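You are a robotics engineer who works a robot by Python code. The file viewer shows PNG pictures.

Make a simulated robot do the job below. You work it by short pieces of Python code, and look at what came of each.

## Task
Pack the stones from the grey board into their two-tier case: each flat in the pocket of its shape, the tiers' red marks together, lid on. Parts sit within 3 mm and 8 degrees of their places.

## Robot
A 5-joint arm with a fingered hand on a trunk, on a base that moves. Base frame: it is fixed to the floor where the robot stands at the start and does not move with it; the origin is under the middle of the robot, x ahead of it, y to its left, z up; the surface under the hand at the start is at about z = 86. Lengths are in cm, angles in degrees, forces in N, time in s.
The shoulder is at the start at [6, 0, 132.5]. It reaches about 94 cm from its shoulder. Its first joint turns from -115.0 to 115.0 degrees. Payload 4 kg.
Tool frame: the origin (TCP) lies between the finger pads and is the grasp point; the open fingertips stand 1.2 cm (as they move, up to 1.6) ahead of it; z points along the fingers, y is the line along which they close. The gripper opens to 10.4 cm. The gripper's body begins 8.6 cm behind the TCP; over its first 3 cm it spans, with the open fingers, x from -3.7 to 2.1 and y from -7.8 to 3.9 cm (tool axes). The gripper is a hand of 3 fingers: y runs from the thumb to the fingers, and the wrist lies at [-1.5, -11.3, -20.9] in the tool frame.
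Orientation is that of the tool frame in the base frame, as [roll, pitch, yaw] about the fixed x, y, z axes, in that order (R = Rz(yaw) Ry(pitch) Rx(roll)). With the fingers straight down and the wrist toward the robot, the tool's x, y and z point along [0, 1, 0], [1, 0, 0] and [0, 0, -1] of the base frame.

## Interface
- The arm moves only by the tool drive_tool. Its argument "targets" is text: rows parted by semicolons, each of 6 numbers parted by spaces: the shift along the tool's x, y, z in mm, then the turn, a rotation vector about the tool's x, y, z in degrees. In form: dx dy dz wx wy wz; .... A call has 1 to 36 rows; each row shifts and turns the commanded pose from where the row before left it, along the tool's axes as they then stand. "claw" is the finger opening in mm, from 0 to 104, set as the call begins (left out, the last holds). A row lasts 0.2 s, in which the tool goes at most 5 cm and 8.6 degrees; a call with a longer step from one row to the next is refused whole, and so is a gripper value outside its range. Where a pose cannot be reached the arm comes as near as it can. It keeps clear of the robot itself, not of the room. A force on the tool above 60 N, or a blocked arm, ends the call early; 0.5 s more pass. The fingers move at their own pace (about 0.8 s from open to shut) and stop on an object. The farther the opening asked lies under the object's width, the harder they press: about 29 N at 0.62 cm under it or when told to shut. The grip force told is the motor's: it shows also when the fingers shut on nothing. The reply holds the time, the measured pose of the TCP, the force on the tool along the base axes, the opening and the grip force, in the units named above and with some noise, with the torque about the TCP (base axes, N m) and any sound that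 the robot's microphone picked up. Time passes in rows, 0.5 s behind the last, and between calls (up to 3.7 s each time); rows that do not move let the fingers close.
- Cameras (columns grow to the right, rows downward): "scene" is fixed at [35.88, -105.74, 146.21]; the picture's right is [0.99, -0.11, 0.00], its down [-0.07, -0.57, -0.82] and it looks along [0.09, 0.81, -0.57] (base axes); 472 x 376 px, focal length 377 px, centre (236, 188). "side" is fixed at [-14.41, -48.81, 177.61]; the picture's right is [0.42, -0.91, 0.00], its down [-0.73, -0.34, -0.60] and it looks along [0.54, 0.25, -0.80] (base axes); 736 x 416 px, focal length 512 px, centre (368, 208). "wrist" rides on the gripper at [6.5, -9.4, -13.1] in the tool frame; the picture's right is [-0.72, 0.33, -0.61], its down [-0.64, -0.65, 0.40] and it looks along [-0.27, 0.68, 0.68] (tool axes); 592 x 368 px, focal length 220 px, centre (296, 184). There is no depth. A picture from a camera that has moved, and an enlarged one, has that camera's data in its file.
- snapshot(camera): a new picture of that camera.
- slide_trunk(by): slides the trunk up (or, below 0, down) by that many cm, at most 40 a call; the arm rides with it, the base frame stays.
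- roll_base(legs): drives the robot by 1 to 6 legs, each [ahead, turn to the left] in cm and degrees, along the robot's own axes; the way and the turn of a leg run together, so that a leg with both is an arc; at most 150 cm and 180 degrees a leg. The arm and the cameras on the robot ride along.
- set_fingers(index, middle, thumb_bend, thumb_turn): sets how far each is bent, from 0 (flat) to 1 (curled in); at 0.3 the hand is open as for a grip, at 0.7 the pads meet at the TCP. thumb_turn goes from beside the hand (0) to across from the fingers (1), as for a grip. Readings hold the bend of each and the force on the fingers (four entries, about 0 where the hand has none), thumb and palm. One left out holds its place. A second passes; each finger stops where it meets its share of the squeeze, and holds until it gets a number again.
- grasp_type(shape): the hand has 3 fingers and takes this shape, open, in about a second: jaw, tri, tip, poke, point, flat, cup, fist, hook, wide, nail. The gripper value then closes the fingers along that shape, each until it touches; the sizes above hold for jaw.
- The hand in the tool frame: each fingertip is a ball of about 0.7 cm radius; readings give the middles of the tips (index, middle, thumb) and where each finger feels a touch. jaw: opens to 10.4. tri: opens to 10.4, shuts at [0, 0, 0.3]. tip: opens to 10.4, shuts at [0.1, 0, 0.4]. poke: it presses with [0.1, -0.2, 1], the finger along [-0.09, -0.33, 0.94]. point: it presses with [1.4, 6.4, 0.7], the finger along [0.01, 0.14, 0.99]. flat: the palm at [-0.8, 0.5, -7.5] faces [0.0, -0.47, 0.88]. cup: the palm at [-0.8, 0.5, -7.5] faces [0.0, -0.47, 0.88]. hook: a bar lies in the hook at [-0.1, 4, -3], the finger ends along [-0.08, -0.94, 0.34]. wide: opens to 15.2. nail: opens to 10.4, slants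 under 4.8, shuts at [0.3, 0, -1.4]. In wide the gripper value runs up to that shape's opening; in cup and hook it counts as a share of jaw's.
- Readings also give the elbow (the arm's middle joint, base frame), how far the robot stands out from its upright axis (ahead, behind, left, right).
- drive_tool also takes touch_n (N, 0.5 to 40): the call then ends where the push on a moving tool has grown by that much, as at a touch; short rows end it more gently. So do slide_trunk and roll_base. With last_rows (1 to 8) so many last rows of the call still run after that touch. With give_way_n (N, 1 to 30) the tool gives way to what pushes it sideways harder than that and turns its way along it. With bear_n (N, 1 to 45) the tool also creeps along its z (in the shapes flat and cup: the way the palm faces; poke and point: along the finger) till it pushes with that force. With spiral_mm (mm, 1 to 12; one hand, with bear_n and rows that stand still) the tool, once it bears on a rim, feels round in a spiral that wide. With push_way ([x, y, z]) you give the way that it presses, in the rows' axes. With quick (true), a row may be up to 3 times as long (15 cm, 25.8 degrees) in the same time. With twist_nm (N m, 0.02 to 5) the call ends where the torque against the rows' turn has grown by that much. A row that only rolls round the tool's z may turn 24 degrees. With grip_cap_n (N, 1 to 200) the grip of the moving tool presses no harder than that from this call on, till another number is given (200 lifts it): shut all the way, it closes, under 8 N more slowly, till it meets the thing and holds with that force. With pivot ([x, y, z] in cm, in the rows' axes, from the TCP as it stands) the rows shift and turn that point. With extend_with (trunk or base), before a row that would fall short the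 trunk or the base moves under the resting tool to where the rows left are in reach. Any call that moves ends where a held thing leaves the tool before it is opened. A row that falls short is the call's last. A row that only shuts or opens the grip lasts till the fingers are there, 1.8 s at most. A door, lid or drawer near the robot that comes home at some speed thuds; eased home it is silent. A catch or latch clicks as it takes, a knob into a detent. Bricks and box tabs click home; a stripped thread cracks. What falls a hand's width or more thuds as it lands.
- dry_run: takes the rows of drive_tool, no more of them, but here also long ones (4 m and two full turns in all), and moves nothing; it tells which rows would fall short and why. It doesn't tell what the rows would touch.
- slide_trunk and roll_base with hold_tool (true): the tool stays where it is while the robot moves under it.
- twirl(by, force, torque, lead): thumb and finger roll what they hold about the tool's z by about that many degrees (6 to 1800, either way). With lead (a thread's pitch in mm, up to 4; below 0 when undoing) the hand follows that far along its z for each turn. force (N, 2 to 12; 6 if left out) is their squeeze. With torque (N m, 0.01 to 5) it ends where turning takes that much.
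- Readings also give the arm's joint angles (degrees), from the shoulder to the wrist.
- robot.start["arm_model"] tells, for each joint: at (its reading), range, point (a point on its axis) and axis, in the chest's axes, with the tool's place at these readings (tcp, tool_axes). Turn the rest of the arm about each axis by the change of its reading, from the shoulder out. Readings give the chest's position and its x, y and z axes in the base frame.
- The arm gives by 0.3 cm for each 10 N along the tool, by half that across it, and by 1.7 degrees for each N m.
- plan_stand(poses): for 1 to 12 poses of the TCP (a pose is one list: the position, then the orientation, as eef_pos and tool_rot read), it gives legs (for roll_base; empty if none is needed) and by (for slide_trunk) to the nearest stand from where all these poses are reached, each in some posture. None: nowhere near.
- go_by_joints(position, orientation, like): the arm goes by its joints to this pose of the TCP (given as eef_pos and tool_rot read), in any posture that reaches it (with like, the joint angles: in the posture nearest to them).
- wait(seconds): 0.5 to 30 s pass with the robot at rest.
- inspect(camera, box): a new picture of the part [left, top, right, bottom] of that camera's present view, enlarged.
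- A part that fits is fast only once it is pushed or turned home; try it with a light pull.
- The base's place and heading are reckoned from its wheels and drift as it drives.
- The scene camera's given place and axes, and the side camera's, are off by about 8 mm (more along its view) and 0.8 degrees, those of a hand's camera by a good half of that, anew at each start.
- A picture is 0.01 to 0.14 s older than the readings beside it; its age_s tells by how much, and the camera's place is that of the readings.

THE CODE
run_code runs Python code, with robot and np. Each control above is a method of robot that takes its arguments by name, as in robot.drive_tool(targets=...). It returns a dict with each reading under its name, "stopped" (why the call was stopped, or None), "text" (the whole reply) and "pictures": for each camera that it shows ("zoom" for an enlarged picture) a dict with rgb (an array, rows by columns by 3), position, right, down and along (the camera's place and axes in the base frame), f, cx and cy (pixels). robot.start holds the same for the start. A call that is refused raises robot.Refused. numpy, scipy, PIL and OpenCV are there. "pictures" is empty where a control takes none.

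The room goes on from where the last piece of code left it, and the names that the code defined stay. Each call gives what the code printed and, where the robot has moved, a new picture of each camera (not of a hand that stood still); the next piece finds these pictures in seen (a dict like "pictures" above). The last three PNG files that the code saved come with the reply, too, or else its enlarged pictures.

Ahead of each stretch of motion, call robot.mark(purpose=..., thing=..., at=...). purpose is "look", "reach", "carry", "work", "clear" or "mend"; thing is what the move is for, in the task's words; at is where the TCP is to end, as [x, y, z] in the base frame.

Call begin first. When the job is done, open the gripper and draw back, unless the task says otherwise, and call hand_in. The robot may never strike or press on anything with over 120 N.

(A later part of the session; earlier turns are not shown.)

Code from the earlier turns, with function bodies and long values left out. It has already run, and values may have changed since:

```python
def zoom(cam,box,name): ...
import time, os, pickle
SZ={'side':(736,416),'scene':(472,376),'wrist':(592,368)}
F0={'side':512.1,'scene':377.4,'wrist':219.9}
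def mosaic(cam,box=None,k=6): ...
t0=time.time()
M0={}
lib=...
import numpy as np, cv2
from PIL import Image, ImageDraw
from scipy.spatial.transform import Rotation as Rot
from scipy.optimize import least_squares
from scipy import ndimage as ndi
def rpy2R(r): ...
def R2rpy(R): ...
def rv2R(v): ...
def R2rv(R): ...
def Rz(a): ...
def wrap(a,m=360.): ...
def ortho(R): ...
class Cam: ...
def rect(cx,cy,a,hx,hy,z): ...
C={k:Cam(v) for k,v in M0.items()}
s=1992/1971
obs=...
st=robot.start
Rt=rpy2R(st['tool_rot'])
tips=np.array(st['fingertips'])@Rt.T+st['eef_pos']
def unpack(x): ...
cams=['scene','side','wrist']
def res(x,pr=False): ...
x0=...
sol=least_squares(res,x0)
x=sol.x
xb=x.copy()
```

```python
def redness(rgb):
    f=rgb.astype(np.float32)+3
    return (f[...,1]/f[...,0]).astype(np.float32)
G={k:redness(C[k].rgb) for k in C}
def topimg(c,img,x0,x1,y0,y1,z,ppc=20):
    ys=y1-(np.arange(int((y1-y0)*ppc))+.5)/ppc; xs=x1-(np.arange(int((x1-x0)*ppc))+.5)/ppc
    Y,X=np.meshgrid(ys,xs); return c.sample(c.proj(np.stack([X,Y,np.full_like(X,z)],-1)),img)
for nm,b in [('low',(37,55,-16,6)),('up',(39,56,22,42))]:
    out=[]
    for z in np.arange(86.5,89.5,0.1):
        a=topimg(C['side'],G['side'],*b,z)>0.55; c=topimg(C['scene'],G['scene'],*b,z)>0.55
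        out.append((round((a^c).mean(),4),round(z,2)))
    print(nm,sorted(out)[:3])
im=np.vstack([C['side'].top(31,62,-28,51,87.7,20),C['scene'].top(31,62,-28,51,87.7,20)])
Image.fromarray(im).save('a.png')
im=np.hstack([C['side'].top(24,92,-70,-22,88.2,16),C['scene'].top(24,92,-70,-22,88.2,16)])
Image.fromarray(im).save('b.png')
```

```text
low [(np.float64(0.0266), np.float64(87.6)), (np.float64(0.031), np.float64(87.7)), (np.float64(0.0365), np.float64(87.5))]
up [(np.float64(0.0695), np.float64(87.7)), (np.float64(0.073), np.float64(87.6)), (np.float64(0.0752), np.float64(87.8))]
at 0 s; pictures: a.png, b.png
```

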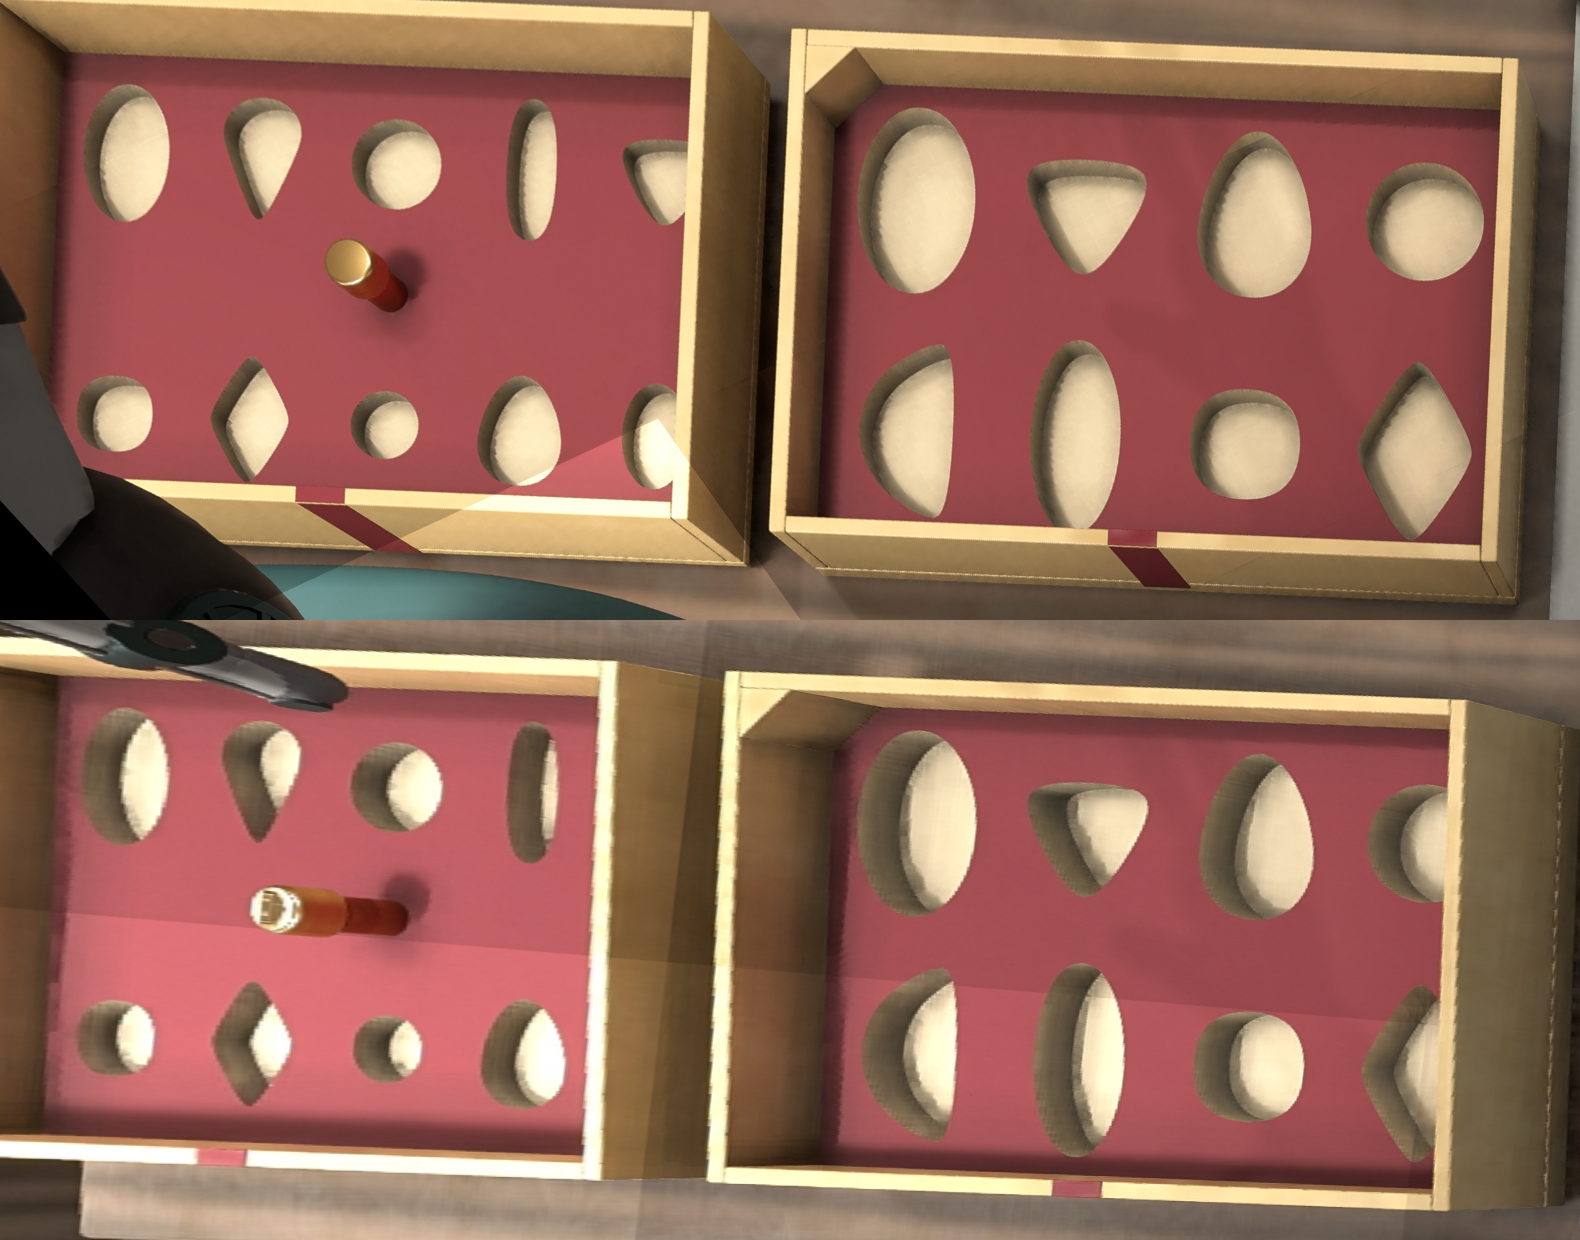

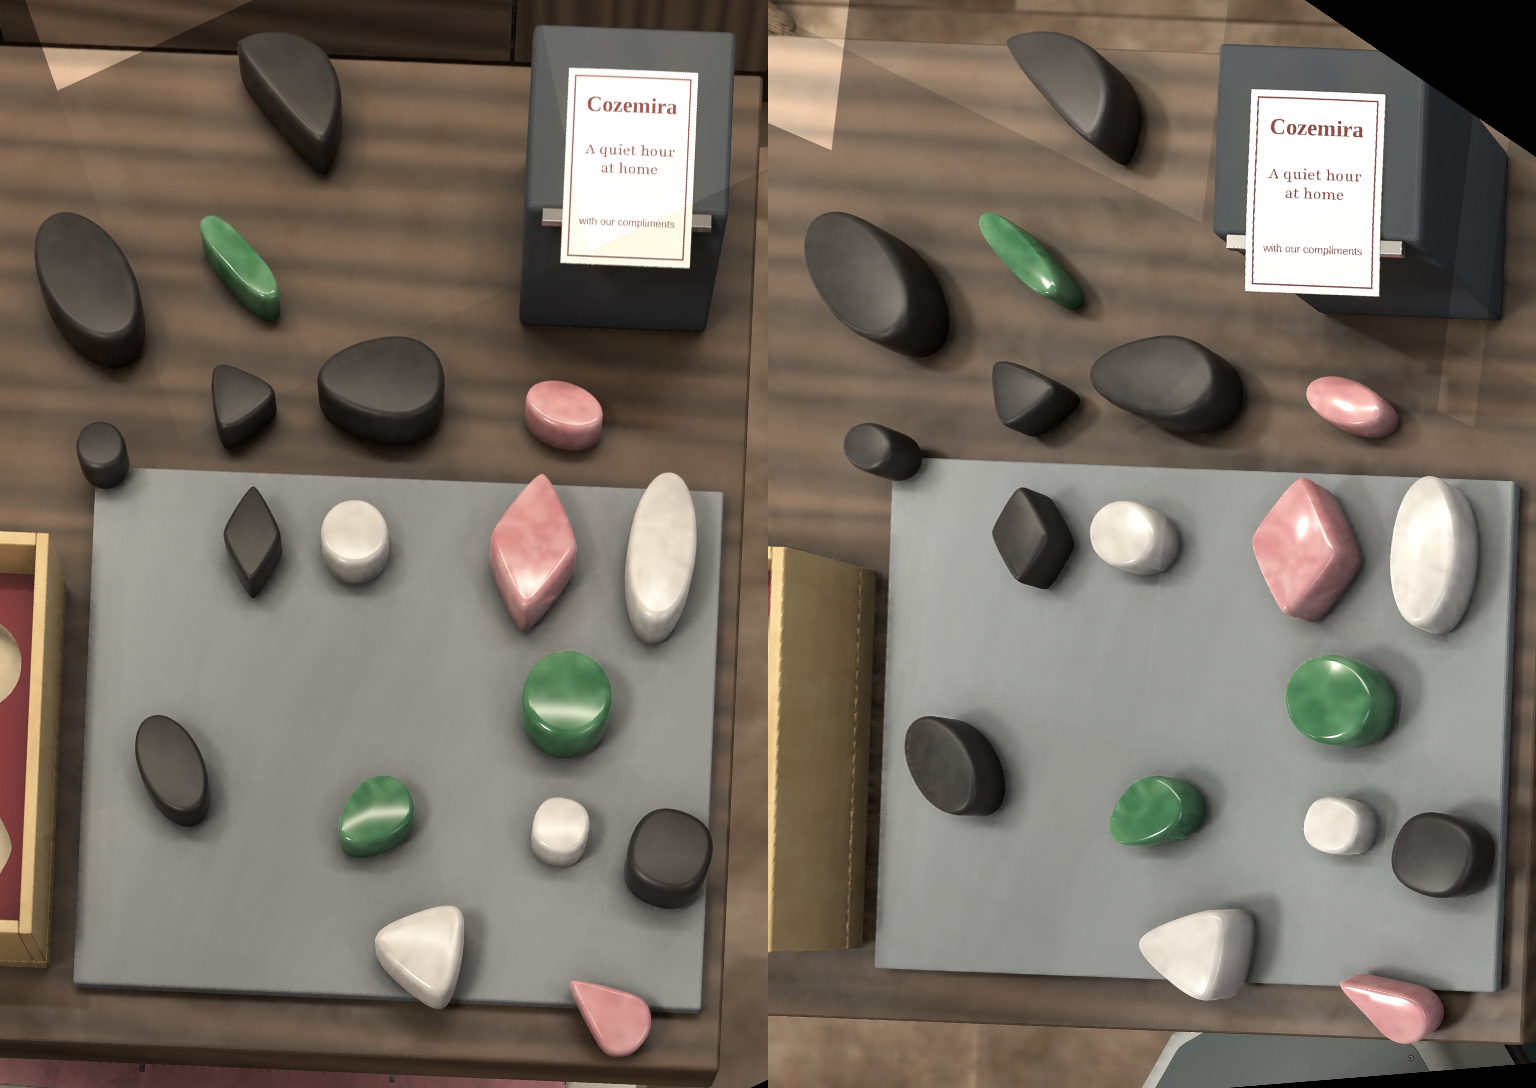

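```python
from skimage import measure
```

```text
Traceback (most recent call last):
  File "code8", line 2, in <module>
    from skimage import measure
ModuleNotFoundError: No module named 'skimage'
at 0 s; pictures: none, as the robot has not moved
```

```python
lib2=r'''
def redness(rgb):
    f=rgb.astype(np.float32)+3
    return (f[...,1]/f[...,0]).astype(np.float32)
def profiles(cam,img,uv,n,L,step=0.5,wid=1.5):
    t=np.arange(-L,L+1e-6,step); tg=np.stack([-n[:,1],n[:,0]],-1)
    acc=0
    for w in (-wid,0,wid):
        acc=acc+cam.sample(uv[:,None,:]+t[None,:,None]*n[:,None,:]+w*tg[:,None,:],img).astype(np.float32)/3
    return t,acc
def peak(t,g,prior=None):
    w=g if prior is None else g*np.exp(-0.5*(t/prior)**2)[None,:]
    i=np.clip(w.argmax(1),1,len(t)-2); r=np.arange(len(g))
    a,b,c=g[r,i-1],g[r,i],g[r,i+1]
    d=np.clip(0.5*(a-c)/np.minimum(a-2*b+c,-1e-9),-1,1)
    return t[i]+d*(t[1]-t[0]),b
def edge_red(cam,G,uv,n,L,prior=None):
    # n points from pocket (inside) to the red (outside)
    t,p=profiles(cam,G,uv,n,L+4)
    g=-ndi.gaussian_filter1d(p,2.0,axis=1,order=1)*2
    k=8
    out=np.roll(p,-k,1); ins=np.roll(p,k,1)
    g=g*(out<0.56)*(ins>0.6)
    d,s=peak(t[k:-k],g[:,k:-k],prior); return d,s
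def edge_any(cam,uv,n,L,prior=None,sig=2.0):
    t,p=profiles(cam,cam.rgb,uv,n,L)
    p=np.log(p+12); g=ndi.gaussian_filter1d(p,sig,axis=1,order=1)*2
    m=g.mean(2); g=np.sqrt(m**2+4*((g-m[...,None])**2).sum(2))
    return peak(t,g,prior)
def inimg(cam,uv,m=6):
    H,W=cam.rgb.shape[:2]
    return (uv[:,0]>m)&(uv[:,0]<W-m)&(uv[:,1]>m)&(uv[:,1]<H-m)
def curve_normals(cam,P,T,N):
    uv=cam.proj(P); t=cam.proj(P+1e-3*T)-uv; o=cam.proj(P+1e-3*N)-uv
    n=np.stack([t[:,1],-t[:,0]],-1); n/=np.linalg.norm(n,axis=1,keepdims=True)+1e-12
    return uv,n*np.sign((n*o).sum(1))[:,None]
'''
open('lib2.py','w').write(lib2); exec(lib2)
# pocket seeds from the top view (px in a.png, 20 px/cm, x1=62,y1=51)
seeds={'L_oval':(917,200),'L_tri':(1087,208),'L_egg':(1255,220),'L_round':(1425,222),'L_half':(912,432),'L_long':(1076,436),'L_sq':(1246,444),'L_dia':(1416,452),
'U_oval':(127,153),'U_tear':(262,150),'U_round':(397,165),'U_long':(532,170),'U_tri':(665,175),'U_sq':(115,413),'U_dia':(250,420),'U_small':(385,425),'U_egg':(519,432),'U_ell':(655,436)}
PK0={k:np.array([62-v[1]/20,51-v[0]/20]) for k,v in seeds.items()}
Gs=G['side']; zin=87.63
RAW={}
vis=C['side'].top(31,62,-28,51,zin,24).copy()
for k,c in PK0.items():
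    a=np.radians(np.arange(0,360,2)); D=np.stack([np.cos(a),np.sin(a),0*a],-1)
    r=np.arange(0.3,5.4,0.01)
    X=np.r_[c,zin]+r[None,:,None]*D[:,None,:]
    p=C['side'].sample(C['side'].proj(X),Gs)
    p=ndi.gaussian_filter1d(p,1.5,axis=1)
    i=(p<0.6).argmax(1); ok=(p<0.6).any(1)
    P=c+r[i][:,None]*D[:,:2]
    RAW[k]=P[ok]
    for q in P[ok]: cv2.circle(vis,(int((51-q[1])*24),int((62-q[0])*24)),1,(0,255,255),-1)
Image.fromarray(vis).save('a.png')
```

```text
at 0 s; pictures: a.png
```

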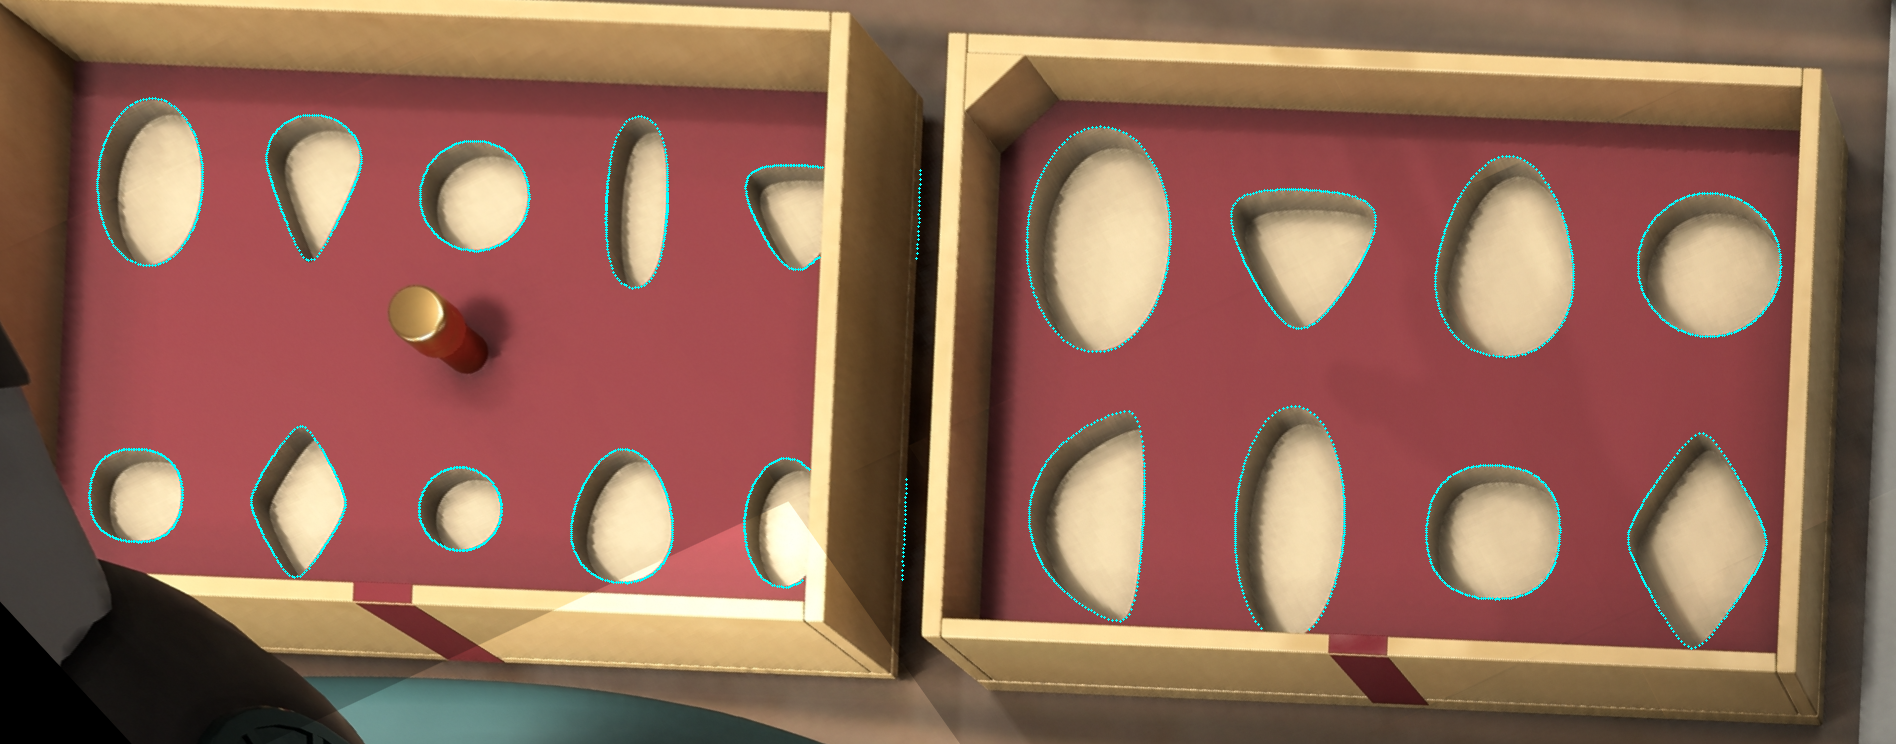

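```python
TR={'L':xb[18:24].copy(),'U':xb[24:30].copy()}
NPH=120; PH=np.radians(np.arange(NPH)*360/NPH); UD=np.stack([np.cos(PH),np.sin(PH)],-1)
sym={'oval':2,'ell':2,'long':2,'dia':2,'sq':4,'tri':3,'round':0,'small':0,'egg':1,'tear':1,'half':1}
PK={}
def fit_pocket(k):
    t=TR[k[0]]; kind=k[2:]; P=RAW[k]
    if k in('U_tri','U_ell'): P=P[np.linalg.norm(P-PK0[k],axis=1)<3.3]
    Q=(P-t[:2])@Rz(t[2])[:2,:2]
    c0=(Q.max(0)+Q.min(0))/2
    if kind=='tri': c0=(PK0[k]-t[:2])@Rz(t[2])[:2,:2]
    n=sym[kind]
    ax=90 if kind=='half' else 0
    if n==0: ks=[0]
    else: ks=list(range(0,41 if kind in('dia','tear','half','tri') else 17,n))
    def r(x,ret=False):
        c=x[:2].copy()
        if n==1:
            if kind=='half': c[1]=c0[1]
            else: c[0]=c0[0]
        d=Q-c; a=np.arctan2(d[:,1],d[:,0])-np.radians(ax+x[2]); A=np.cos(np.outer(a,ks))
        rr=np.linalg.norm(d,axis=1); W=np.diag([1e-3*(kk/10)**2 for kk in ks])
        co=np.linalg.solve(A.T@A+W,A.T@rr)
        if ret: return c,co
        return np.r_[A@co-rr,1e-3*(x[:2]-c0),1e-4*x[2]]
    so=least_squares(r,np.r_[c0,0],loss='soft_l1',f_scale=0.02); c,co=r(so.x,True)
    a=np.radians(np.arange(0,360,0.5)); rr=np.cos(np.outer(a-np.radians(ax),ks))@co
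    O=np.stack([rr*np.cos(a),rr*np.sin(a)],-1)
    return dict(c=c,yaw=so.x[2],O=O,n=n,rms=np.std(r(so.x)[:-3]))
for k in RAW:
    PK[k]=p=fit_pocket(k)
    print(k,p['c'],round(p['yaw'],1),'ext',p['O'].min(0),p['O'].max(0),'rms %.3f'%p['rms'])
```

```text
L_oval [ 6.   12.94] -0.1 ext [-4.69 -2.98] [4.69 2.98] rms 0.005
L_tri [5.99 4.45] -0.1 ext [-3.36 -3.03] [2.41 3.03] rms 0.006
L_egg [ 5.97 -4.03] -0.2 ext [-4.18 -2.88] [4.2  2.88] rms 0.005
L_round [  5.96 -12.53] 0.0 ext [-2.98 -2.98] [2.98 2.98] rms 0.007
L_half [-5.5  12.99] -0.2 ext [-4.37 -2.38] [4.37 2.38] rms 0.005
L_long [-5.52  4.51] -0.2 ext [-4.9  -2.27] [4.9  2.27] rms 0.004
L_sq [-5.53 -3.98] -0.3 ext [-2.78 -2.78] [2.78 2.78] rms 0.006
L_dia [ -5.54 -12.48] -0.2 ext [-4.48 -2.88] [4.48 2.88] rms 0.005
U_oval [ 6.79 13.91] 0.1 ext [-3.48 -2.18] [3.48 2.18] rms 0.007
U_tear [6.82 7.13] -0.1 ext [-3.02 -1.97] [3.03 1.97] rms 0.008
U_round [6.76 0.38] 0.0 ext [-2.28 -2.28] [2.28 2.28] rms 0.010
U_long [ 6.76 -6.39] -0.1 ext [-3.57 -1.27] [3.57 1.27] rms 0.009
U_tri [  6.75 -13.16] -0.3 ext [-2.51 -2.27] [1.83 2.27] rms 0.007
U_sq [-6.28 13.97] -1.0 ext [-1.93 -1.93] [1.93 1.93] rms 0.007
U_dia [-6.29  7.21] -0.1 ext [-3.15 -1.96] [3.15 1.96] rms 0.009
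U_small [-6.3   0.44] 0.0 ext [-1.72 -1.72] [1.72 1.72] rms 0.010
U_egg [-6.32 -6.32] 0.0 ext [-2.78 -2.12] [2.78 2.12] rms 0.007
U_ell [ -6.34 -13.1 ] -0.3 ext [-2.68 -1.69] [2.68 1.69] rms 0.008
at 0 s; pictures: none, as the robot has not moved
```

```python
GRID={'L_oval':(0,1.5),'L_tri':(0,.5),'L_egg':(0,-.5),'L_round':(0,-1.5),'L_half':(1,1.5),'L_long':(1,.5),'L_sq':(1,-.5),'L_dia':(1,-1.5),
'U_oval':(0,2),'U_tear':(0,1),'U_round':(0,0),'U_long':(0,-1),'U_tri':(0,-2),'U_sq':(1,2),'U_dia':(1,1),'U_small':(1,0),'U_egg':(1,-1),'U_ell':(1,-2)}
W=dict(Lx=45.51,Ly=-7.47,La=-2.31,Lz=90.34,Lin=87.65,Ux=47.06,Uy=31.12,Ua=-2.31,Uz=91.1,Uin=87.7,hx=12.21,hy=17.6,wall=0.8,
 Lr0=5.9,Lr1=-5.6,Lp=8.49,Ur0=6.7,Ur1=-6.4,Up=6.77,Ly0=0.1,Uy0=0.2,sc=1.0,
 Dx=77.57,Dy=1.99,Da=-1.52,Dz=86.94,Dhx=12.24,Dhy=17.68,Bx=47.04,By=-46.86,Ba=-2.29,Bz=86.48,Bhx=16.43,Bhy=19.97)
def pocket_pose(W,k):
    t=k[0]; r,j=GRID[k]; c=np.array([W[t+'r%d'%r],W[t+'y0']+j*W[t+'p'],0])
    return Rz(W[t+'a'])@c+[W[t+'x'],W[t+'y'],W[t+'in']],W[t+'a']
def pocket_curve(W,k,step=8):
    c,a=pocket_pose(W,k); O=PK[k]['O']*W['sc']; T=np.roll(O,-1,0)-np.roll(O,1,0); T/=np.linalg.norm(T,axis=1,keepdims=True)
    f=lambda A: np.c_[A[::step],np.zeros(len(A[::step]))]@Rz(a).T
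    T3=f(T); return f(O)+c,T3,np.cross(T3,[0,0,1])
def rect_curve(cx,cy,a,hx,hy,z,n=30,sides=(0,1,2,3)):
    Q=rect(cx,cy,a,hx,hy,z); P=[];T=[]
    for i in sides:
        A,B=Q[i],Q[(i+1)%4]; s=np.linspace(.06,.94,n)[:,None]; P.append(A+s*(B-A)); T.append(np.tile((B-A)/np.linalg.norm(B-A),(n,1)))
    P=np.vstack(P);T=np.vstack(T); return P,T,np.cross(T,[0,0,1])
def curves(W,pockets=None,others=('L','U','D','B')):
    out={}
    for k in (GRID if pockets is None else pockets): out[k]=pocket_curve(W,k)
    for t in 'LU':
        if t in others:
            out[t+'rim']=rect_curve(W[t+'x'],W[t+'y'],W[t+'a'],W['hx'],W['hy'],W[t+'z'])
            out[t+'rin']=rect_curve(W[t+'x'],W[t+'y'],W[t+'a'],W['hx']-W['wall'],W['hy']-W['wall'],W[t+'z'])
    for t in 'DB':
        if t in others: out[t+'rim']=rect_curve(W[t+'x'],W[t+'y'],W[t+'a'],W[t+'hx'],W[t+'hy'],W[t+'z'])
    return out
def measure(cam,CV,L,Gm=None):
    Gm=redness(cam.rgb) if Gm is None else Gm; out={}
    for k,(P,T,N) in CV.items():
        front=((P-cam.p)@cam.R[:,2])>2
        uv,n=curve_normals(cam,P,T,N); ok=inimg(cam,uv,L+6)&front
        if ok.sum()<3: continue
        idx=np.where(ok)[0]
        if '_' in k: d,s=edge_red(cam,Gm,uv[ok],n[ok],L); good=s>0.015
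        else: d,s=edge_any(cam,uv[ok],n[ok],L,prior=L); good=s>0.03
        good&=np.abs(d)<L-1
        if good.sum()>2: out[k]=(idx[good],(uv[ok]+d[:,None]*n[ok])[good],n[ok][good])
    return out
keys=list(W); corr={c:xb[6*i:6*i+6].copy() for i,c in enumerate(cams)}
for L in (12,7,5,4):
    for c in cams: C[c].set(corr[c])
    CV=curves(W); ME={c:measure(C[c],CV,L,G[c]) for c in cams}
    def res(x):
        Wx=dict(zip(keys,x[18:])); CVx=curves(Wx); r=[]
        for i,c in enumerate(cams):
            C[c].set(x[6*i:6*i+6]); k=1 if c!='wrist' else .6
            r.append(x[6*i:6*i+6]/(k*np.array([.6,.6,1.0,.6,.6,.6])))
            for nme,(idx,uv,n) in ME[c].items():
                e=((C[c].proj(CVx[nme][0][idx])-uv)*n).sum(1)/(1.0 if c!='wrist' else 1.5)
                r.append(0.5*np.sign(e)*np.sqrt(np.log1p(e**2)))
            for nme,X in zip(('ix','mi','th'),tips):
                if nme in obs[c]: r.append((C[c].proj(X)-obs[c][nme])/(3 if c!='wrist' else 6))
        r.append([Wx['Ly0']/.2,Wx['Uy0']/.2])
        return np.concatenate(r)
    so=least_squares(res,np.r_[np.concatenate([corr[c] for c in cams]),[W[k] for k in keys]],max_nfev=15)
    W=dict(zip(keys,so.x[18:])); corr={c:so.x[6*i:6*i+6].copy() for i,c in enumerate(cams)}
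    print(L,round(so.cost,1),len(so.fun))
print({k:round(float(v),2) for k,v in W.items()}); print(corr)
for c in cams:
    C[c].set(corr[c]); CV=curves(W)
    print(c,{nme:(len(idx),round(float(np.median(((C[c].proj(CV[nme][0][idx])-uv)*n).sum(1))),1),round(float(np.median(np.abs(((C[c].proj(CV[nme][0][idx])-uv)*n).sum(1)))),1)) for nme,(idx,uv,n) in ME[c].items()})
```

```text
12 189.7 4752
7 105.3 4753
5 82.5 4744
4 76.8 4745
{'Lx': 45.53, 'Ly': -7.44, 'La': -2.38, 'Lz': 90.23, 'Lin': 87.96, 'Ux': 47.15, 'Uy': 31.33, 'Ua': -2.39, 'Uz': 91.02, 'Uin': 87.83, 'hx': 12.23, 'hy': 17.7, 'wall': 0.78, 'Lr0': 5.74, 'Lr1': -5.71, 'Lp': 8.46, 'Ur0': 6.55, 'Ur1': -6.5, 'Up': 6.77, 'Ly0': -0.02, 'Uy0': 0.01, 'sc': 0.98, 'Dx': 77.44, 'Dy': 1.99, 'Da': -1.58, 'Dz': 87.01, 'Dhx': 12.31, 'Dhy': 17.7, 'Bx': 46.85, 'By': -46.84, 'Ba': -2.37, 'Bz': 86.8, 'Bhx': 16.4, 'Bhy': 19.87}
{'scene': array([ 0.17,  0.09,  1.83, -0.34,  0.61,  0.32]), 'side': array([ 0.36,  0.26, -0.87, -0.25, -0.46, -0.19]), 'wrist': array([ 0.01,  0.1 ,  0.45, -0.57,  0.09, -0.28])}
scene {'L_oval': (90, -0.2, 0.2), 'L_tri': (90, 0.1, 0.1), 'L_egg': (90, -0.2, 0.2), 'L_round': (52, 0.0, 0.1), 'L_half': (90, -0.0, 0.1), 'L_long': (90, -0.0, 0.1), 'L_sq': (90, -0.0, 0.1), 'L_dia': (50, -0.1, 0.2), 'U_oval': (87, 0.0, 0.1), 'U_tear': (90, 0.3, 0.5), 'U_round': (90, 0.2, 0.2), 'U_long': (90, 0.4, 0.4), 'U_sq': (79, 0.2, 0.3), 'U_dia': (90, 0.3, 0.3), 'U_small': (90, 0.4, 0.4), 'U_egg': (90, 0.2, 0.2), 'Lrim': (120, -0.1, 0.1), 'Lrin': (120, -0.1, 0.2), 'Urim': (118, -0.2, 0.2), 'Urin': (120, 0.3, 0.3), 'Drim': (120, 0.0, 0.3), 'Brim': (114, 0.1, 0.2)}
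side {'L_oval': (90, -0.3, 0.3), 'L_tri': (90, -0.0, 0.1), 'L_egg': (90, -0.3, 0.3), 'L_round': (90, -0.1, 0.2), 'L_half': (90, -0.1, 0.1), 'L_long': (85, -0.1, 0.1), 'L_sq': (90, -0.1, 0.1), 'L_dia': (89, -0.1, 0.2), 'U_oval': (90, 0.0, 0.1), 'U_tear': (90, 0.4, 0.5), 'U_round': (90, 0.1, 0.2), 'U_long': (90, 0.2, 0.2), 'U_tri': (58, 0.2, 0.2), 'U_sq': (90, 0.2, 0.2), 'U_dia': (89, 0.1, 0.1), 'U_small': (90, 0.3, 0.3), 'U_egg': (90, 0.1, 0.1), 'U_ell': (55, 0.3, 0.3), 'Lrim': (120, 0.1, 0.2), 'Lrin': (119, 0.1, 0.2), 'Urim': (99, 0.0, 0.1), 'Urin': (100, 0.1, 0.2), 'Drim': (115, -0.0, 0.2), 'Brim': (112, -0.1, 0.1)}
wrist {'L_oval': (81, -0.0, 0.2), 'L_tri': (56, 0.1, 0.1), 'L_egg': (22, -0.3, 0.3), 'U_tri': (60, 0.5, 0.5), 'Lrim': (40, 0.1, 0.1), 'Lrin': (40, -0.2, 0.3), 'Urim': (22, 0.1, 0.4), 'Urin': (19, -0.8, 0.8), 'Drim': (85, 0.0, 0.4), 'Brim': (13, 0.0, 0.1)}
at 0 s; pictures: none, as the robot has not moved
```

```python
TR={t:np.array([W[t+'x'],W[t+'y'],W[t+'a']]) for t in 'LU'}
for k in GRID:
    P,T,N=pocket_curve(W,k,4); uv,n=curve_normals(C['side'],P,T,N); d,s=edge_red(C['side'],G['side'],uv,n,4); g=(s>0.02)&(np.abs(d)<2.5)
    RAW[k]=C['side'].onz((uv+d[:,None]*n)[g],W[k[0]+'in'])[:,:2]; PK0[k]=pocket_pose(W,k)[0][:2]
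for k in GRID:
    PK[k]=p=fit_pocket(k); r,j=GRID[k]
    print(k,p['c']-[W[k[0]+'r%d'%r],W[k[0]+'y0']+j*W[k[0]+'p']],round(p['yaw'],1),p['O'].min(0),p['O'].max(0))
W['sc']=1.0
# pocket depth: far floor edge
for k in ['L_oval','L_round','L_sq','U_oval','U_round','U_egg']:
    for c in ['side','scene']:
        P,T,N=pocket_curve(W,k,4); v=P-C[c].p; v[:,2]=0; v/=np.linalg.norm(v,axis=1,keepdims=True); m=(N*v).sum(1)>0.8
        ds=np.arange(0.4,2.0,0.02); pr=[np.log(C[c].sample(C[c].proj(P[m]-[0,0,d])[None])[0].astype(float).mean()) for d in ds]
        print(k,c,round(ds[np.gradient(pr).argmax()],2),end='; ')
lib3=r'''
def inset(O,c):
    # convex outline O (N,2) moved inward by c; returns points at even normals
    a=np.radians(np.arange(0,360,3.)); U=np.stack([np.cos(a),np.sin(a)],-1)
    h=(O@U.T).max(0)-c
    b=np.radians(np.arange(0,360,2.5)); D=np.stack([np.cos(b),np.sin(b)],-1)
    dd=D@U.T; r=np.where(dd>1e-3,h[None,:]/np.maximum(dd,1e-3),1e9).min(1)
    return D*r[:,None]
def stone_mesh(O,c,h,rho,dome=0.0):
    V=[]
    for a in (0,25,50,70,90):
        o=inset(O,c+rho*(1-np.cos(np.radians(a)))); z=h/2-rho+rho*np.sin(np.radians(a))
        V+=[np.c_[o,np.full(len(o),z)],np.c_[o,np.full(len(o),-z)]]
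    return np.vstack(V)
def silhouette(cam,X,n=72):
    uv=cam.proj(X); hull=cv2.convexHull(uv.astype(np.float32),returnPoints=False)[:,0]
    Q=uv[hull]; E=np.roll(Q,-1,0)-Q; l=np.linalg.norm(E,axis=1); cs=np.r_[0,np.cumsum(l)]
    s=(np.arange(n)+.5)/n*cs[-1]; i=np.searchsorted(cs,s)-1; f=(s-cs[i])/l[i]
    P=Q[i]+f[:,None]*E[i]; nn=np.stack([E[i,1],-E[i,0]],-1)/l[i][:,None]
    nn*=np.sign(((P-Q.mean(0))*nn).sum(1))[:,None]
    return P,nn
def sil_res(cam,X,uv,n):
    return (cam.proj(X)@n.T).max(0)-(uv*n).sum(1)
'''
open('lib3.py','w').write(lib3); exec(lib3)
# seeds from the top view (b.png left half: 16 px/cm, x1=92, y1=-22): px, yaw, on board
sd={'L_half':((291,90),25,0),'L_oval':((89,278),20,0),'U_long':((238,262),33,0),'U_tri':((240,396),28,0),'L_egg':((384,376),100,0),'U_ell':((563,406),68,0),'U_small':((102,445),0,0),
'U_dia':((253,532),-2,1),'U_round':((355,532),0,1),'L_dia':((534,540),-8,1),'L_long':((662,545),-6,1),'L_round':((566,693),0,1),'U_oval':((170,765),20,1),'U_egg':((378,812),140,1),
'U_sq':((560,828),-5,1),'L_sq':((669,848),-8,1),'L_tri':((430,948),-95,1),'U_tear':((612,1015),-140,1)}
sd['L_half']=((291,90),205,0); sd['U_tri']=((240,396),88,0)
ST={}
for k,(px,a,b) in sd.items():
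    h=2.2 if k[0]=='L' else 1.6; zb=86.8 if b else 86.3
    p=np.array([92-px[1]/16,-22-px[0]/16,88.2]); d=p-C['side'].p; p=p+d*(zb+h-88.2)/d[2]
    ST[k]=dict(p=np.r_[p[:2],zb+h/2],a=float(a),h=h,c=0.25,rho=0.35,tilt=np.zeros(2))
def stone_R(s): return rv2R(np.r_[s['tilt'],0])@Rz(s['a'])
def stone_X(k,s): return stone_mesh(PK[k]['O'],s['c'],s['h'],s['rho'])@stone_R(s).T+s['p']
def draw_stones(cam,ST,ks=None):
    im=cam.rgb.copy()
    for k in (ks or ST):
        P,n=silhouette(cam,stone_X(k,ST[k]),60)
        for q in P: cv2.circle(im,(int(q[0]),int(q[1])),2,(0,255,255),-1)
    return im
Image.fromarray(draw_stones(C['side'],ST)[380:2060,1800:3100]).resize((975,1260)).save('a.png')
```

```text
L_oval [0.   0.01] 0.2 [-4.64 -2.94] [4.64 2.94]
L_tri [ 0. -0.] 0.0 [-3.31 -2.98] [2.38 2.98]
L_egg [-0.  0.] 0.1 [-4.14 -2.84] [4.15 2.84]
L_round [-0. -0.] 0.0 [-2.94 -2.94] [2.94 2.94]
L_half [0. 0.] 0.1 [-4.32 -2.34] [4.32 2.34]
L_long [0. 0.] 0.0 [-4.84 -2.24] [4.84 2.24]
L_sq [ 0. -0.] -0.2 [-2.74 -2.74] [2.74 2.74]
L_dia [0. 0.] 0.0 [-4.39 -2.84] [4.39 2.84]
U_oval [-0.  0.] 0.3 [-3.44 -2.14] [3.44 2.14]
U_tear [ 0.05 -0.  ] 0.0 [-2.99 -1.93] [2.99 1.93]
U_round [-0.  0.] 0.0 [-2.24 -2.24] [2.24 2.24]
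U_long [-0.  0.] 0.1 [-3.53 -1.24] [3.53 1.24]
U_tri [0. 0.] -0.1 [-2.46 -2.23] [1.79 2.23]
U_sq [ 0. -0.] -1.6 [-1.89 -1.89] [1.89 1.89]
U_dia [-0.01 -0.  ] 0.1 [-3.08 -1.92] [3.08 1.92]
U_small [ 0. -0.] 0.0 [-1.68 -1.68] [1.68 1.68]
U_egg [0. 0.] 0.2 [-2.74 -2.08] [2.74 2.08]
U_ell [0. 0.] -0.0 [-2.64 -1.65] [2.64 1.65]
L_oval side 1.06; L_oval scene 1.06; L_round side 1.06; L_round scene 1.08; L_sq side 1.06; L_sq scene 1.06; U_oval side 0.76; U_oval scene 0.74; U_round side 0.76; U_round scene 0.72; U_egg side 0.72; U_egg scene 0.72;
at 0 s; pictures: a.png
```

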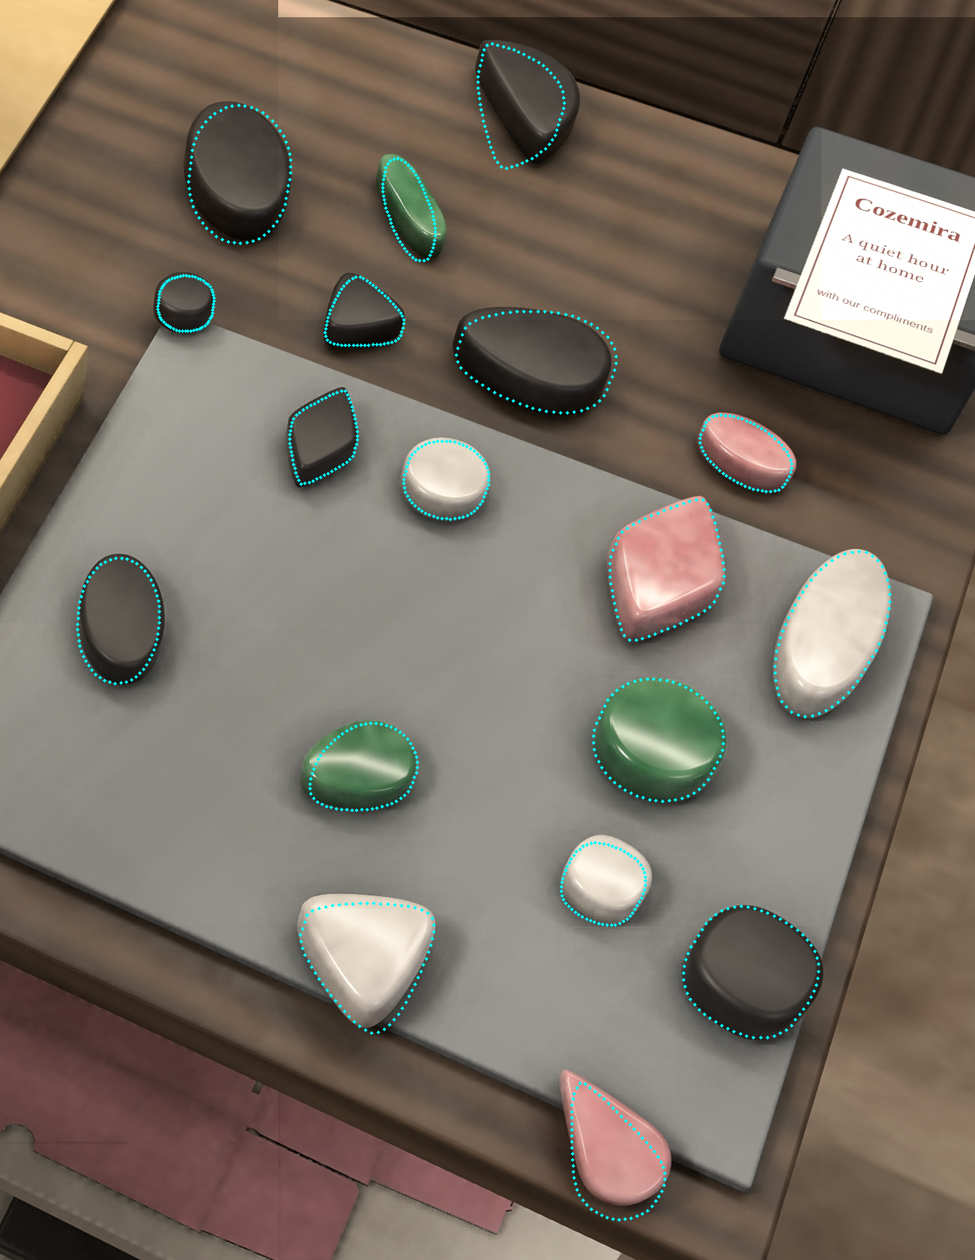

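```python
ST['L_half']['a']=215.; ST['L_half']['p'][:2]+=[0.3,-0.3]
ST['U_tear']['a']=-135.;ST['U_tear']['p'][:2]+=[0.5,0.2]
ST['U_egg']['a']=128.; ST['U_long']['a']=38.
def fit_stone(k,s,views,Ls=(16,10,6,4),free=('x','y','z','a','h','c','rho'),pri=None,masks=None,verbose=False):
    s={a:(np.array(b,float) if np.ndim(b) else b) for a,b in s.items()}
    def get(s): return dict(x=s['p'][0],y=s['p'][1],z=s['p'][2],a=s['a'],h=s['h'],c=s['c'],rho=s['rho'],tx=s['tilt'][0],ty=s['tilt'][1])
    def put(d): return dict(p=np.array([d['x'],d['y'],d['z']]),a=d['a'],h=d['h'],c=d['c'],rho=d['rho'],tilt=np.array([d['tx'],d['ty']]))
    d0=get(s); d=dict(d0); sig=dict(x=2,y=2,z=1,a=30,h=.5,c=.15,rho=.15,tx=15,ty=15); sig.update(pri or {})
    shape=any(f in free for f in('h','c','rho'))
    V0=stone_mesh(PK[k]['O'],s['c'],s['h'],s['rho'])
    def X(d):
        q=put(d); V=stone_mesh(PK[k]['O'],q['c'],q['h'],q['rho']) if shape else V0
        return V@stone_R(q).T+q['p']
    for L in Ls:
        ME=[]
        for vi,cam in enumerate(views):
            P,n=silhouette(cam,X(d),80); ppc=cam.f/np.linalg.norm(cam.p-put(d)['p']); LL=L*max(1,ppc/28)
            ok=inimg(cam,P,LL+2)
            if masks is not None and masks[vi] is not None: ok&=masks[vi](P)
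            if ok.sum()<5: continue
            P,n=P[ok],n[ok]; dd,st_=edge_any(cam,P,n,LL,prior=LL*.8); g=(st_>0.02)&(np.abs(dd)<LL-1)
            ME.append((cam,(P+dd[:,None]*n)[g],n[g],max(1,ppc/28)))
        sc=max(1,L/5)
        def r(x,raw=False):
            e=dict(d); e.update(zip(free,x)); XX=X(e)
            rr=[sil_res(cam,XX,uv,n)/w for cam,uv,n,w in ME]
            if raw: return rr
            rr=np.concatenate(rr)/sc
            return np.r_[np.sign(rr)*np.sqrt(np.log1p(rr**2))*.5,[(e[f]-d0[f])/sig[f] for f in free]]
        so=least_squares(r,[d[f] for f in free],diff_step=None,max_nfev=12,x_scale=[sig[f] for f in free]); d.update(zip(free,so.x))
    q=put(d); q['fit']=[(len(e),round(float(np.mean(np.abs(e)<1.2)),2)) for e in r(so.x,True)]
    return q
t0=time.time()
for k in ST:
    fr=['x','y','z','a','h','c','rho']
    if PK[k]['n']==0: fr.remove('a')
    if k in('U_tear','U_small'): fr+=['tx','ty']
    s=ST[k]=fit_stone(k,{a:b for a,b in ST[k].items() if a!='fit'},[C['side'],C['scene']],free=fr)
    print(k,s['p'],'a %.1f h %.2f c %.2f rho %.2f zb %.2f'%(s['a'],s['h'],s['c'],s['rho'],s['p'][2]-s['h']/2),s['tilt'],s['fit'])
print(time.time()-t0)
a=Image.fromarray(draw_stones(C['side'],ST)[380:2060,1800:3100]).resize((975,1260)); a.save('a.png')
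```

```text
L_half [ 87.22 -40.63  87.23] a 220.1 h 2.34 c 0.17 rho 0.43 zb 86.06 [0. 0.] [(80, 0.99), (80, 1.0)]
L_oval [ 74.72 -27.37  87.23] a 31.8 h 2.28 c 0.18 rho 0.42 zb 86.09 [0. 0.] [(80, 1.0), (80, 1.0)]
U_long [ 76.41 -36.8   86.95] a 42.2 h 1.80 c 0.15 rho 0.32 zb 86.05 [0. 0.] [(80, 1.0), (80, 1.0)]
U_tri [ 67.73 -36.76  86.96] a 96.5 h 1.75 c 0.16 rho 0.33 zb 86.08 [0. 0.] [(80, 1.0), (80, 1.0)]
L_egg [ 68.37 -45.74  87.24] a 89.1 h 2.26 c 0.17 rho 0.41 zb 86.11 [0. 0.] [(80, 1.0), (80, 0.99)]
U_ell [ 67.08 -57.24  86.97] a 71.5 h 1.73 c 0.15 rho 0.31 zb 86.10 [0. 0.] [(80, 1.0), (80, 0.99)]
U_small [ 63.91 -28.32  87.75] a 0.0 h 1.76 c 0.16 rho 0.33 zb 86.87 [-0.84 -0.3 ] [(80, 1.0), (80, 0.99)]
U_dia [ 58.43 -37.75  87.76] a -1.9 h 1.77 c 0.15 rho 0.35 zb 86.87 [0. 0.] [(80, 1.0), (80, 0.96)]
U_round [ 58.45 -44.14  87.78] a 0.0 h 1.72 c 0.15 rho 0.34 zb 86.92 [0. 0.] [(79, 0.96), (79, 0.94)]
L_dia [ 57.5  -55.25  88.06] a -7.2 h 2.24 c 0.15 rho 0.38 zb 86.94 [0. 0.] [(80, 1.0), (80, 0.96)]
L_long [ 57.18 -63.2   88.04] a -5.5 h 2.27 c 0.15 rho 0.39 zb 86.90 [0. 0.] [(80, 0.95), (80, 0.99)]
L_round [ 48.04 -57.34  88.05] a 0.0 h 2.19 c 0.19 rho 0.34 zb 86.95 [0. 0.] [(80, 0.97), (80, 0.99)]
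U_oval [ 44.08 -32.78  87.77] a 25.0 h 1.73 c 0.17 rho 0.30 zb 86.91 [0. 0.] [(80, 0.97), (80, 1.0)]
U_egg [ 41.06 -45.4   87.77] a 128.4 h 1.76 c 0.18 rho 0.31 zb 86.89 [0. 0.] [(80, 1.0), (80, 0.99)]
U_sq [ 40.27 -57.02  87.81] a -13.2 h 1.64 c 0.14 rho 0.32 zb 87.00 [0. 0.] [(80, 1.0), (80, 0.85)]
L_sq [ 38.41 -63.73  88.07] a -20.0 h 2.14 c 0.18 rho 0.32 zb 87.00 [0. 0.] [(80, 0.95), (80, 0.96)]
L_tri [ 32.45 -48.64  88.1 ] a -100.6 h 2.28 c 0.16 rho 0.42 zb 86.96 [0. 0.] [(80, 1.0), (80, 0.97)]
U_tear [ 29.04 -60.05  87.57] a -126.3 h 1.73 c 0.15 rho 0.31 zb 86.70 [ -0.13 -15.83] [(80, 0.97), (80, 0.93)]
18.245452165603638
at 0 s; pictures: a.png
```

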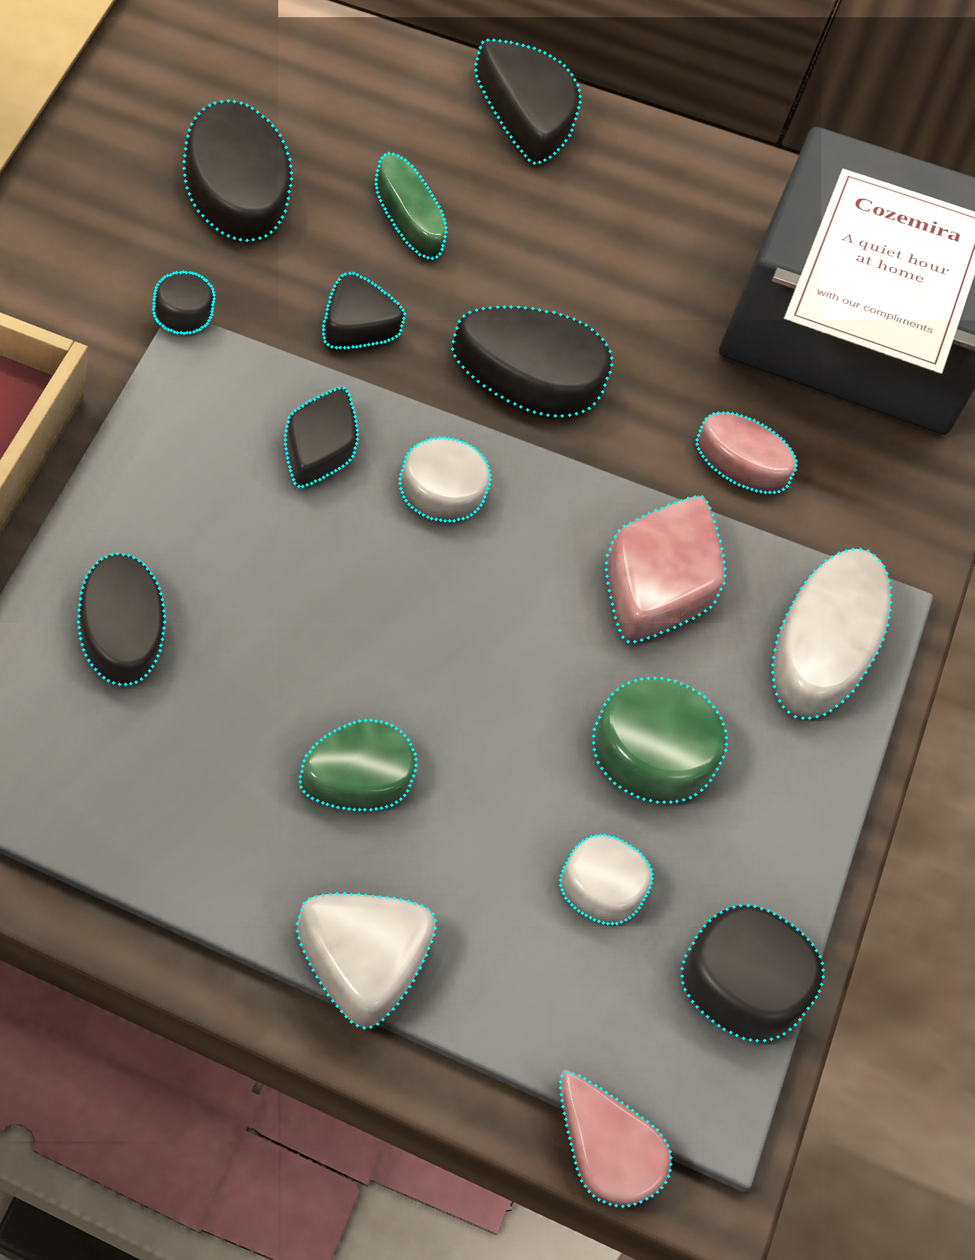

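```python
for k in ST:
    ST[k].update(h=2.27 if k[0]=='L' else 1.75, rho=0.41 if k[0]=='L' else 0.32, c=0.165 if k[0]=='L' else 0.155)
    fr=['x','y','z']+(['a'] if PK[k]['n'] else [])+(['tx','ty'] if k=='U_tear' else [])
    ST[k]=fit_stone(k,{a:b for a,b in ST[k].items() if a!='fit'},[C['side'],C['scene']],Ls=(4,3),free=fr)
pickle.dump(dict(W=W,PK=PK,ST=ST,corr=corr,GRID=GRID),open('model.pkl','wb'))
A=mosaic('scene',[0,0,260,376],k=3); B=mosaic('side',[0,130,620,416],k=3)
for m,n in ((A,'a'),(B,'b')):
    im=(255*(m['rgb']/255.)**0.6).astype(np.uint8); Image.fromarray(im).save(n+'.png'); print(im.shape)
CA=Cam(A,corr['scene']); CB=Cam(B,corr['side'])
```

```text
(1128, 780, 3)
(858, 1860, 3)
at 0 s; pictures: a.png, b.png
```

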